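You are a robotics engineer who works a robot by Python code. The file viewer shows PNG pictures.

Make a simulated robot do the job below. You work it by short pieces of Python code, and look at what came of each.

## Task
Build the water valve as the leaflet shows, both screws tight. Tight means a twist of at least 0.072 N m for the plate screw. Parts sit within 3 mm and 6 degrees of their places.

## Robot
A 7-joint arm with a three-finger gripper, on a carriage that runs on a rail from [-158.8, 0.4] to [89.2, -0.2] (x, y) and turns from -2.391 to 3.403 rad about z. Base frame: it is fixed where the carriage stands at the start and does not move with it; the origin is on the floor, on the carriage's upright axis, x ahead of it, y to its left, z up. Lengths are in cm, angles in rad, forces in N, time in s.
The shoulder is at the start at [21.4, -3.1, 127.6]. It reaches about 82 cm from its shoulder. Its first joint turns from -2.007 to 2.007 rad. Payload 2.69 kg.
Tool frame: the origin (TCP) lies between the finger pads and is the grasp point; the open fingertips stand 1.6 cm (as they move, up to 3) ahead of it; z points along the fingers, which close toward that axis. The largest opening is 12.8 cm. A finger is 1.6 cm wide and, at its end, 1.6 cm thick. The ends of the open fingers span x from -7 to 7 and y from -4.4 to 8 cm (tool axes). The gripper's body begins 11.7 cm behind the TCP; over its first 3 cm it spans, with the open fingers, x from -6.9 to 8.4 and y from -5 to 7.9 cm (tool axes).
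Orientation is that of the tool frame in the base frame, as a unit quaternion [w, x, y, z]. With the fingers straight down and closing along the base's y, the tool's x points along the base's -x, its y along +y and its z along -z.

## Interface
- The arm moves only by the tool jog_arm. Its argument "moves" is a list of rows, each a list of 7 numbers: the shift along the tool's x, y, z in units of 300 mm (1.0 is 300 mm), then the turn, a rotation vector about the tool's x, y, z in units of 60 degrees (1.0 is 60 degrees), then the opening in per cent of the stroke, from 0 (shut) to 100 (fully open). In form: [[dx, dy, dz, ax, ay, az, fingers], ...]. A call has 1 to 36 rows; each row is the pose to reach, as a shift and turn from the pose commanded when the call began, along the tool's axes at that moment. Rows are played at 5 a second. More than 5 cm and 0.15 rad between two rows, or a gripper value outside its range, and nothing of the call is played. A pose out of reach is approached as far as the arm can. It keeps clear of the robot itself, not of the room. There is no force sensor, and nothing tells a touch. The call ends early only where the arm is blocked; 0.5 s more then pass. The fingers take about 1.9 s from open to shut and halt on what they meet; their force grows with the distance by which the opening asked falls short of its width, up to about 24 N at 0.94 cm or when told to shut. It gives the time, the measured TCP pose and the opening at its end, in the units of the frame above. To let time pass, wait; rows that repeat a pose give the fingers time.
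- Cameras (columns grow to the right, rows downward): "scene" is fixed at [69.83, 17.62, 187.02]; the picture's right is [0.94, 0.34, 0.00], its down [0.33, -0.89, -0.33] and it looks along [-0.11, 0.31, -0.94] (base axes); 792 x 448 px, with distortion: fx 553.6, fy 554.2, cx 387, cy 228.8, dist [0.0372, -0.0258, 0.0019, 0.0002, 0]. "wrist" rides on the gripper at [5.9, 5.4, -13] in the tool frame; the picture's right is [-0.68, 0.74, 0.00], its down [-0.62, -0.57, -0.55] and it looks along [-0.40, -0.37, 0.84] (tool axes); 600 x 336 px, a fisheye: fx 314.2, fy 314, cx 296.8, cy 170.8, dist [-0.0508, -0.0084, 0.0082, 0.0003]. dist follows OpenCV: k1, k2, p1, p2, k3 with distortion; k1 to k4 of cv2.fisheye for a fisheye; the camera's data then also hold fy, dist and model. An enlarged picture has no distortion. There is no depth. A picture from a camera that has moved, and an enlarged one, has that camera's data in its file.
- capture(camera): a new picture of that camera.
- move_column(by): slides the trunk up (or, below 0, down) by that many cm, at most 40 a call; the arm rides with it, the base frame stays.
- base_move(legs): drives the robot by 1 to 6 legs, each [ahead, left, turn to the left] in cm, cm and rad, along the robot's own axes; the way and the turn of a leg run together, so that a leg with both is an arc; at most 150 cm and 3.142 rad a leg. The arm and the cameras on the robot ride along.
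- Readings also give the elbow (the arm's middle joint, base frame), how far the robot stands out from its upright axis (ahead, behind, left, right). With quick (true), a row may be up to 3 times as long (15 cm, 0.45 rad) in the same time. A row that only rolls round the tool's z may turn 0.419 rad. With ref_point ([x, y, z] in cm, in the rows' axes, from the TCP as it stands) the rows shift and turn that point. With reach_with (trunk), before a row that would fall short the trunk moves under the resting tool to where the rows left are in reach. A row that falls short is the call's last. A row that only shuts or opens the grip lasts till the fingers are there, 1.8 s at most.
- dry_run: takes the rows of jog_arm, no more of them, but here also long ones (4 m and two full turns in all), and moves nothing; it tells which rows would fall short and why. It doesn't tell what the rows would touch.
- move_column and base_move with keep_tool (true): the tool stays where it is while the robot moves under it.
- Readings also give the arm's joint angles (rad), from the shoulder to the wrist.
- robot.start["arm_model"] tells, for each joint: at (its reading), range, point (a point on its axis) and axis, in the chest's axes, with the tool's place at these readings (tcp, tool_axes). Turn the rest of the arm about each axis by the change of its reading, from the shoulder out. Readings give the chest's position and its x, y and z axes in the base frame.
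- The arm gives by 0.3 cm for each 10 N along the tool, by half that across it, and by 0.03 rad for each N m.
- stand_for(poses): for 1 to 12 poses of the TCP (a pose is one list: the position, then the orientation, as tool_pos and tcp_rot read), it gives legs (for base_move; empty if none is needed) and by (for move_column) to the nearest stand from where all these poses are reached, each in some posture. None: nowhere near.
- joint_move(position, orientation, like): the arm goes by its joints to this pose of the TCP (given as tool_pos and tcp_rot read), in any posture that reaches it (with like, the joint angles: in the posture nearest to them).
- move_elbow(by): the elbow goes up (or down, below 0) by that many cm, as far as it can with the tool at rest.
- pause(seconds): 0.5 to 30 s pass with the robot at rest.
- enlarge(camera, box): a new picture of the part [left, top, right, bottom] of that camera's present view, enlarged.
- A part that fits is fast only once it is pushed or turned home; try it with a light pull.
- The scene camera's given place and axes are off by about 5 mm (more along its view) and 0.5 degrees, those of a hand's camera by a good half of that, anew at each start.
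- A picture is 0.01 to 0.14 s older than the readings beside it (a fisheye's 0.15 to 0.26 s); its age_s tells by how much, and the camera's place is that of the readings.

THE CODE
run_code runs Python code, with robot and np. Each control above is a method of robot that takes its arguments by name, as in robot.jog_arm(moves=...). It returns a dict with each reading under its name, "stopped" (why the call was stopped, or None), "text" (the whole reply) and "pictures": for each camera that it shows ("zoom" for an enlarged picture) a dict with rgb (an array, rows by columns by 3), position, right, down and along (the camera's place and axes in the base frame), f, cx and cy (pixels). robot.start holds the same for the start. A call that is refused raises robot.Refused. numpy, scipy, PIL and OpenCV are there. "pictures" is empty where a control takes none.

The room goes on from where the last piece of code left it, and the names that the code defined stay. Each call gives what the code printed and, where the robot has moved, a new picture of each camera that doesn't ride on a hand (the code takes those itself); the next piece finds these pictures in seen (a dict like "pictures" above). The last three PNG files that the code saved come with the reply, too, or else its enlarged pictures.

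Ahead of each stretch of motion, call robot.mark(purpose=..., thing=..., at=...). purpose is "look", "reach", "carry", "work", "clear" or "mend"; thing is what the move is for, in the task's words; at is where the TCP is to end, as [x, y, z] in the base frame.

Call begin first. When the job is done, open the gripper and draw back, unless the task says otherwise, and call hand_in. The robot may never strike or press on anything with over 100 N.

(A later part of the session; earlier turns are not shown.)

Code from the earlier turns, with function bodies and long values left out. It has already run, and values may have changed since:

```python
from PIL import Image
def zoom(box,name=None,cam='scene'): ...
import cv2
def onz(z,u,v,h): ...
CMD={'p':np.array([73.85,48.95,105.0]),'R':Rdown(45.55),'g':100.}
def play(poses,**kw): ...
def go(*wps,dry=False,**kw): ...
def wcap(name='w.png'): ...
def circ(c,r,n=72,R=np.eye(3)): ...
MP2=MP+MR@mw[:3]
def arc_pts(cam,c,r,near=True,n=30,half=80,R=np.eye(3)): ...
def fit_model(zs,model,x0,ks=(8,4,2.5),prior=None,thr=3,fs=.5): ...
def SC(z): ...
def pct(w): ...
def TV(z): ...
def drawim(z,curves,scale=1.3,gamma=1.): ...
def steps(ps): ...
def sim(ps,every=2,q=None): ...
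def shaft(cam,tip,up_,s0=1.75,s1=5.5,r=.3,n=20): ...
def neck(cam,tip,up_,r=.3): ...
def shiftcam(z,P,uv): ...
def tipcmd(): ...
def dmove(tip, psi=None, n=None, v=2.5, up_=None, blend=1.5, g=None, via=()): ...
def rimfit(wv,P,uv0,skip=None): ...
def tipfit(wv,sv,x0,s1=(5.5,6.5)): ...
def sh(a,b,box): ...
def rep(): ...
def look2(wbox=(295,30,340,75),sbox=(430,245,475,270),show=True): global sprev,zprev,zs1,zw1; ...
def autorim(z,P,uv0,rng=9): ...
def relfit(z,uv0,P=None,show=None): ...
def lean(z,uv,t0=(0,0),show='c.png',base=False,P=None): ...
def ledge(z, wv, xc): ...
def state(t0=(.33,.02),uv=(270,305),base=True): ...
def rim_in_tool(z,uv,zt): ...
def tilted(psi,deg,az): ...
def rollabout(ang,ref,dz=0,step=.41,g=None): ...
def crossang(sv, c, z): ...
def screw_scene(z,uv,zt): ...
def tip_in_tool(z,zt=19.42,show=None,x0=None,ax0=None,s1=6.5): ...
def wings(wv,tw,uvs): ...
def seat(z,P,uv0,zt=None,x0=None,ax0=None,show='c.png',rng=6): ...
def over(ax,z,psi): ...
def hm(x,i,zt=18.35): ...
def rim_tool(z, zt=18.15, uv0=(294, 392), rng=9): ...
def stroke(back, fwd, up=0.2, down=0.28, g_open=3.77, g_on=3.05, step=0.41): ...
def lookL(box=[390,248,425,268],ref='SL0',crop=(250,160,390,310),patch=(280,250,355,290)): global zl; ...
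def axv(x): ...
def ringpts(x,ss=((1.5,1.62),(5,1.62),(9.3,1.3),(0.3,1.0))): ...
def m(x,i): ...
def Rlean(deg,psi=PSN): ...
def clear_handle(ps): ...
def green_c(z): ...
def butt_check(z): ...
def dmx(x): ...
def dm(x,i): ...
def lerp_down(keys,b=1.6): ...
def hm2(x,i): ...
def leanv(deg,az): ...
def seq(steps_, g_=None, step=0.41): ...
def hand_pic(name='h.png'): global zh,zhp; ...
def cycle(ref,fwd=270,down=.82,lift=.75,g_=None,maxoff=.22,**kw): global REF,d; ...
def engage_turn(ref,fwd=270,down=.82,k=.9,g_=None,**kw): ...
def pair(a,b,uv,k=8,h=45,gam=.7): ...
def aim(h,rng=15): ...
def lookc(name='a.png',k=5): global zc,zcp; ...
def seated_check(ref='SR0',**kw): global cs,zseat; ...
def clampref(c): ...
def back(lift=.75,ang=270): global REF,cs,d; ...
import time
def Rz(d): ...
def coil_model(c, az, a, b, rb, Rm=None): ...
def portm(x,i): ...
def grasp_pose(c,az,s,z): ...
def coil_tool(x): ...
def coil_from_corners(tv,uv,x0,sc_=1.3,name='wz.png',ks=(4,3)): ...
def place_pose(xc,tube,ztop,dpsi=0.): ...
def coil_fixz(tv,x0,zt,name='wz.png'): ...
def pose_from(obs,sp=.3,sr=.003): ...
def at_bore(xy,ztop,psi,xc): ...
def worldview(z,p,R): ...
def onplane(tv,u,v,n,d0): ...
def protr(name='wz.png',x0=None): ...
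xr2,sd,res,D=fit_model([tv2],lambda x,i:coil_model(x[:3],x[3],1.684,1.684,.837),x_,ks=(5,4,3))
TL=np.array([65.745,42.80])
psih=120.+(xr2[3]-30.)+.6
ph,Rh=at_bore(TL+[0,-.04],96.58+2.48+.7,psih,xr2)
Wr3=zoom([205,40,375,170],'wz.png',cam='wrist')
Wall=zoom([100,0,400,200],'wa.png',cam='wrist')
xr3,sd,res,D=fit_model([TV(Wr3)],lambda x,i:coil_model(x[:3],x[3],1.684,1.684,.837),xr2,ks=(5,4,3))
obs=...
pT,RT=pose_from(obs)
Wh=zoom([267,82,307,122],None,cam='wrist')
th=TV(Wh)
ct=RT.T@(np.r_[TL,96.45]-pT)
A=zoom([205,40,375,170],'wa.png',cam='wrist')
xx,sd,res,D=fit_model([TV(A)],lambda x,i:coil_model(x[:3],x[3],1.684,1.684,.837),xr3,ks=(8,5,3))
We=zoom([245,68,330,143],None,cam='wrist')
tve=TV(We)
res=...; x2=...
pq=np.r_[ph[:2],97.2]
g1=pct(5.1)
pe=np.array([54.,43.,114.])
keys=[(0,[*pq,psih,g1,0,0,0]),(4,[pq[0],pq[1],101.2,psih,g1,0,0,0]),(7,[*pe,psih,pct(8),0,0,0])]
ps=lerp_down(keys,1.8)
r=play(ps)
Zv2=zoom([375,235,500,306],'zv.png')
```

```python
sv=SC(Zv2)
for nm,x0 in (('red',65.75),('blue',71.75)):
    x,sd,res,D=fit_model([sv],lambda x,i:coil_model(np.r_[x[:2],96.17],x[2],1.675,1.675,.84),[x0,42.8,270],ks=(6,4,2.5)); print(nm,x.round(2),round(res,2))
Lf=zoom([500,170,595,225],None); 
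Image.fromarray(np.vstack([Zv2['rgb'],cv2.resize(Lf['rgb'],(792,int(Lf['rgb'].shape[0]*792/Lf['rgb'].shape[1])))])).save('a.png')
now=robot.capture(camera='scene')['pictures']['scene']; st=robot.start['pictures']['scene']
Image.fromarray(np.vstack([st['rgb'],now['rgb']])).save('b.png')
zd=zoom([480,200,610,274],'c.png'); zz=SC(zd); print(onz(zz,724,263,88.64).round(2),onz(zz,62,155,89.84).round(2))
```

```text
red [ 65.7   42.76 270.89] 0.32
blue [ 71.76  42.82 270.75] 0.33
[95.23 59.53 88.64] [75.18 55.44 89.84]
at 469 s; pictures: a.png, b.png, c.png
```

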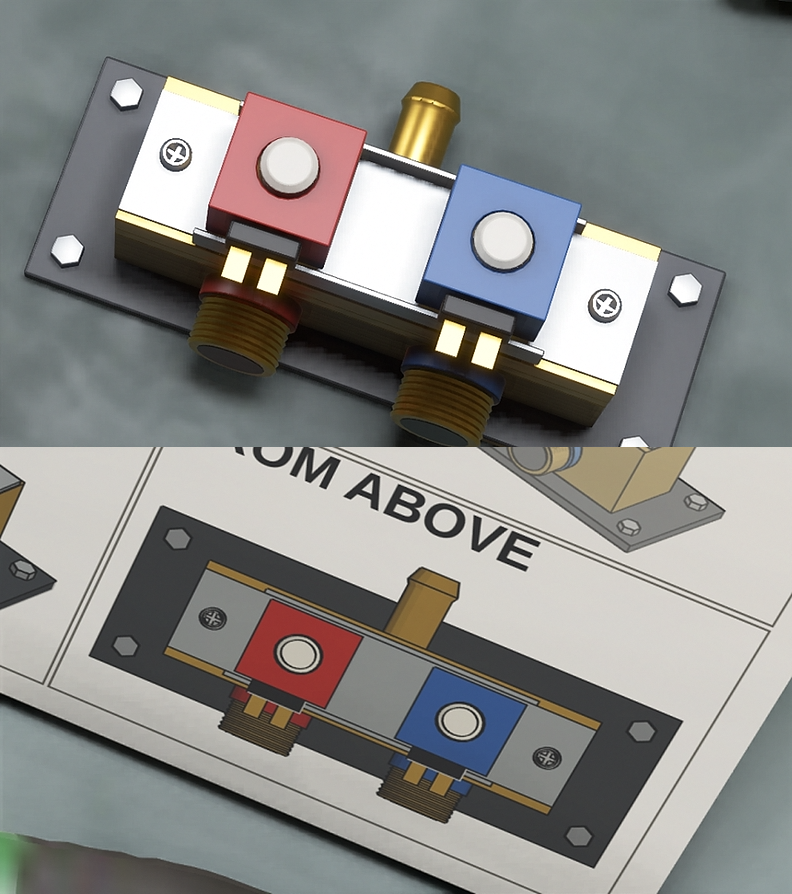

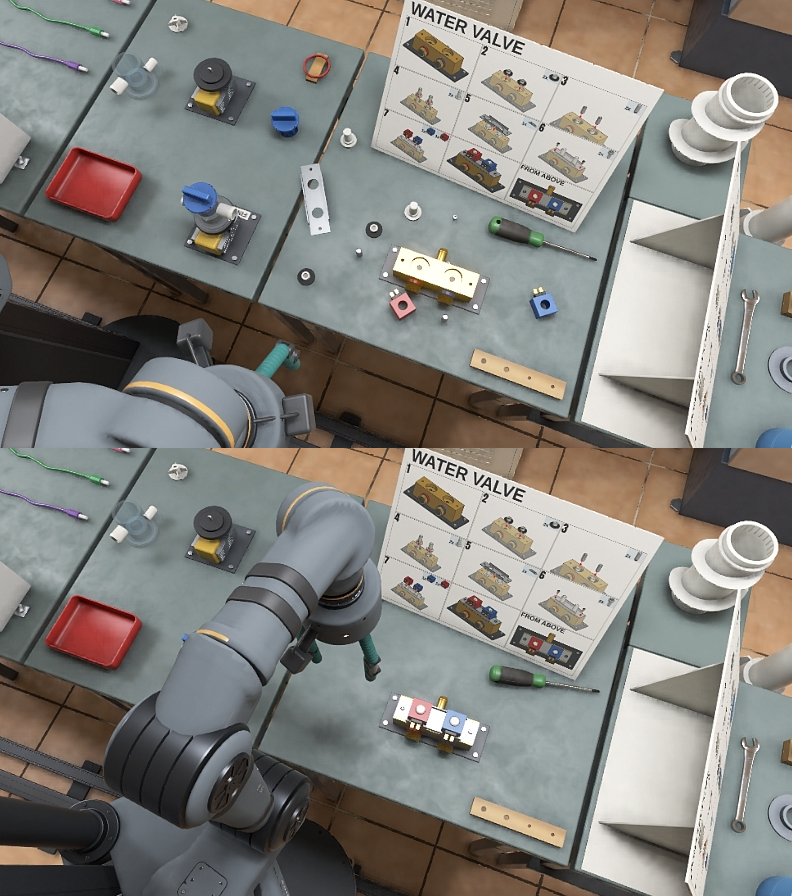

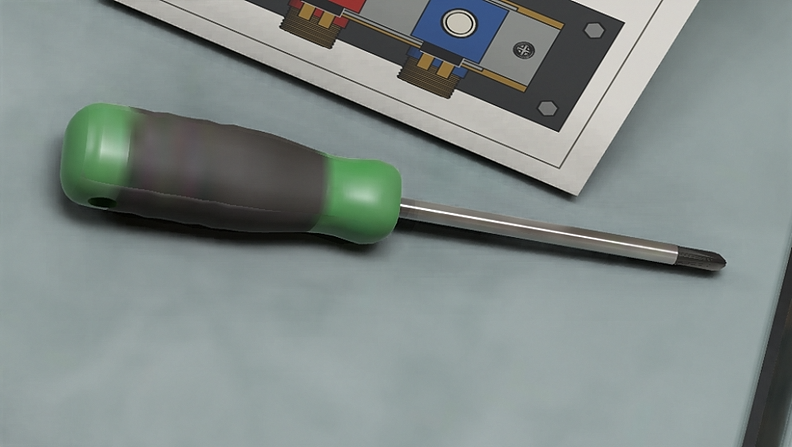

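Request:
hand_in()

```text
Handed in.
```

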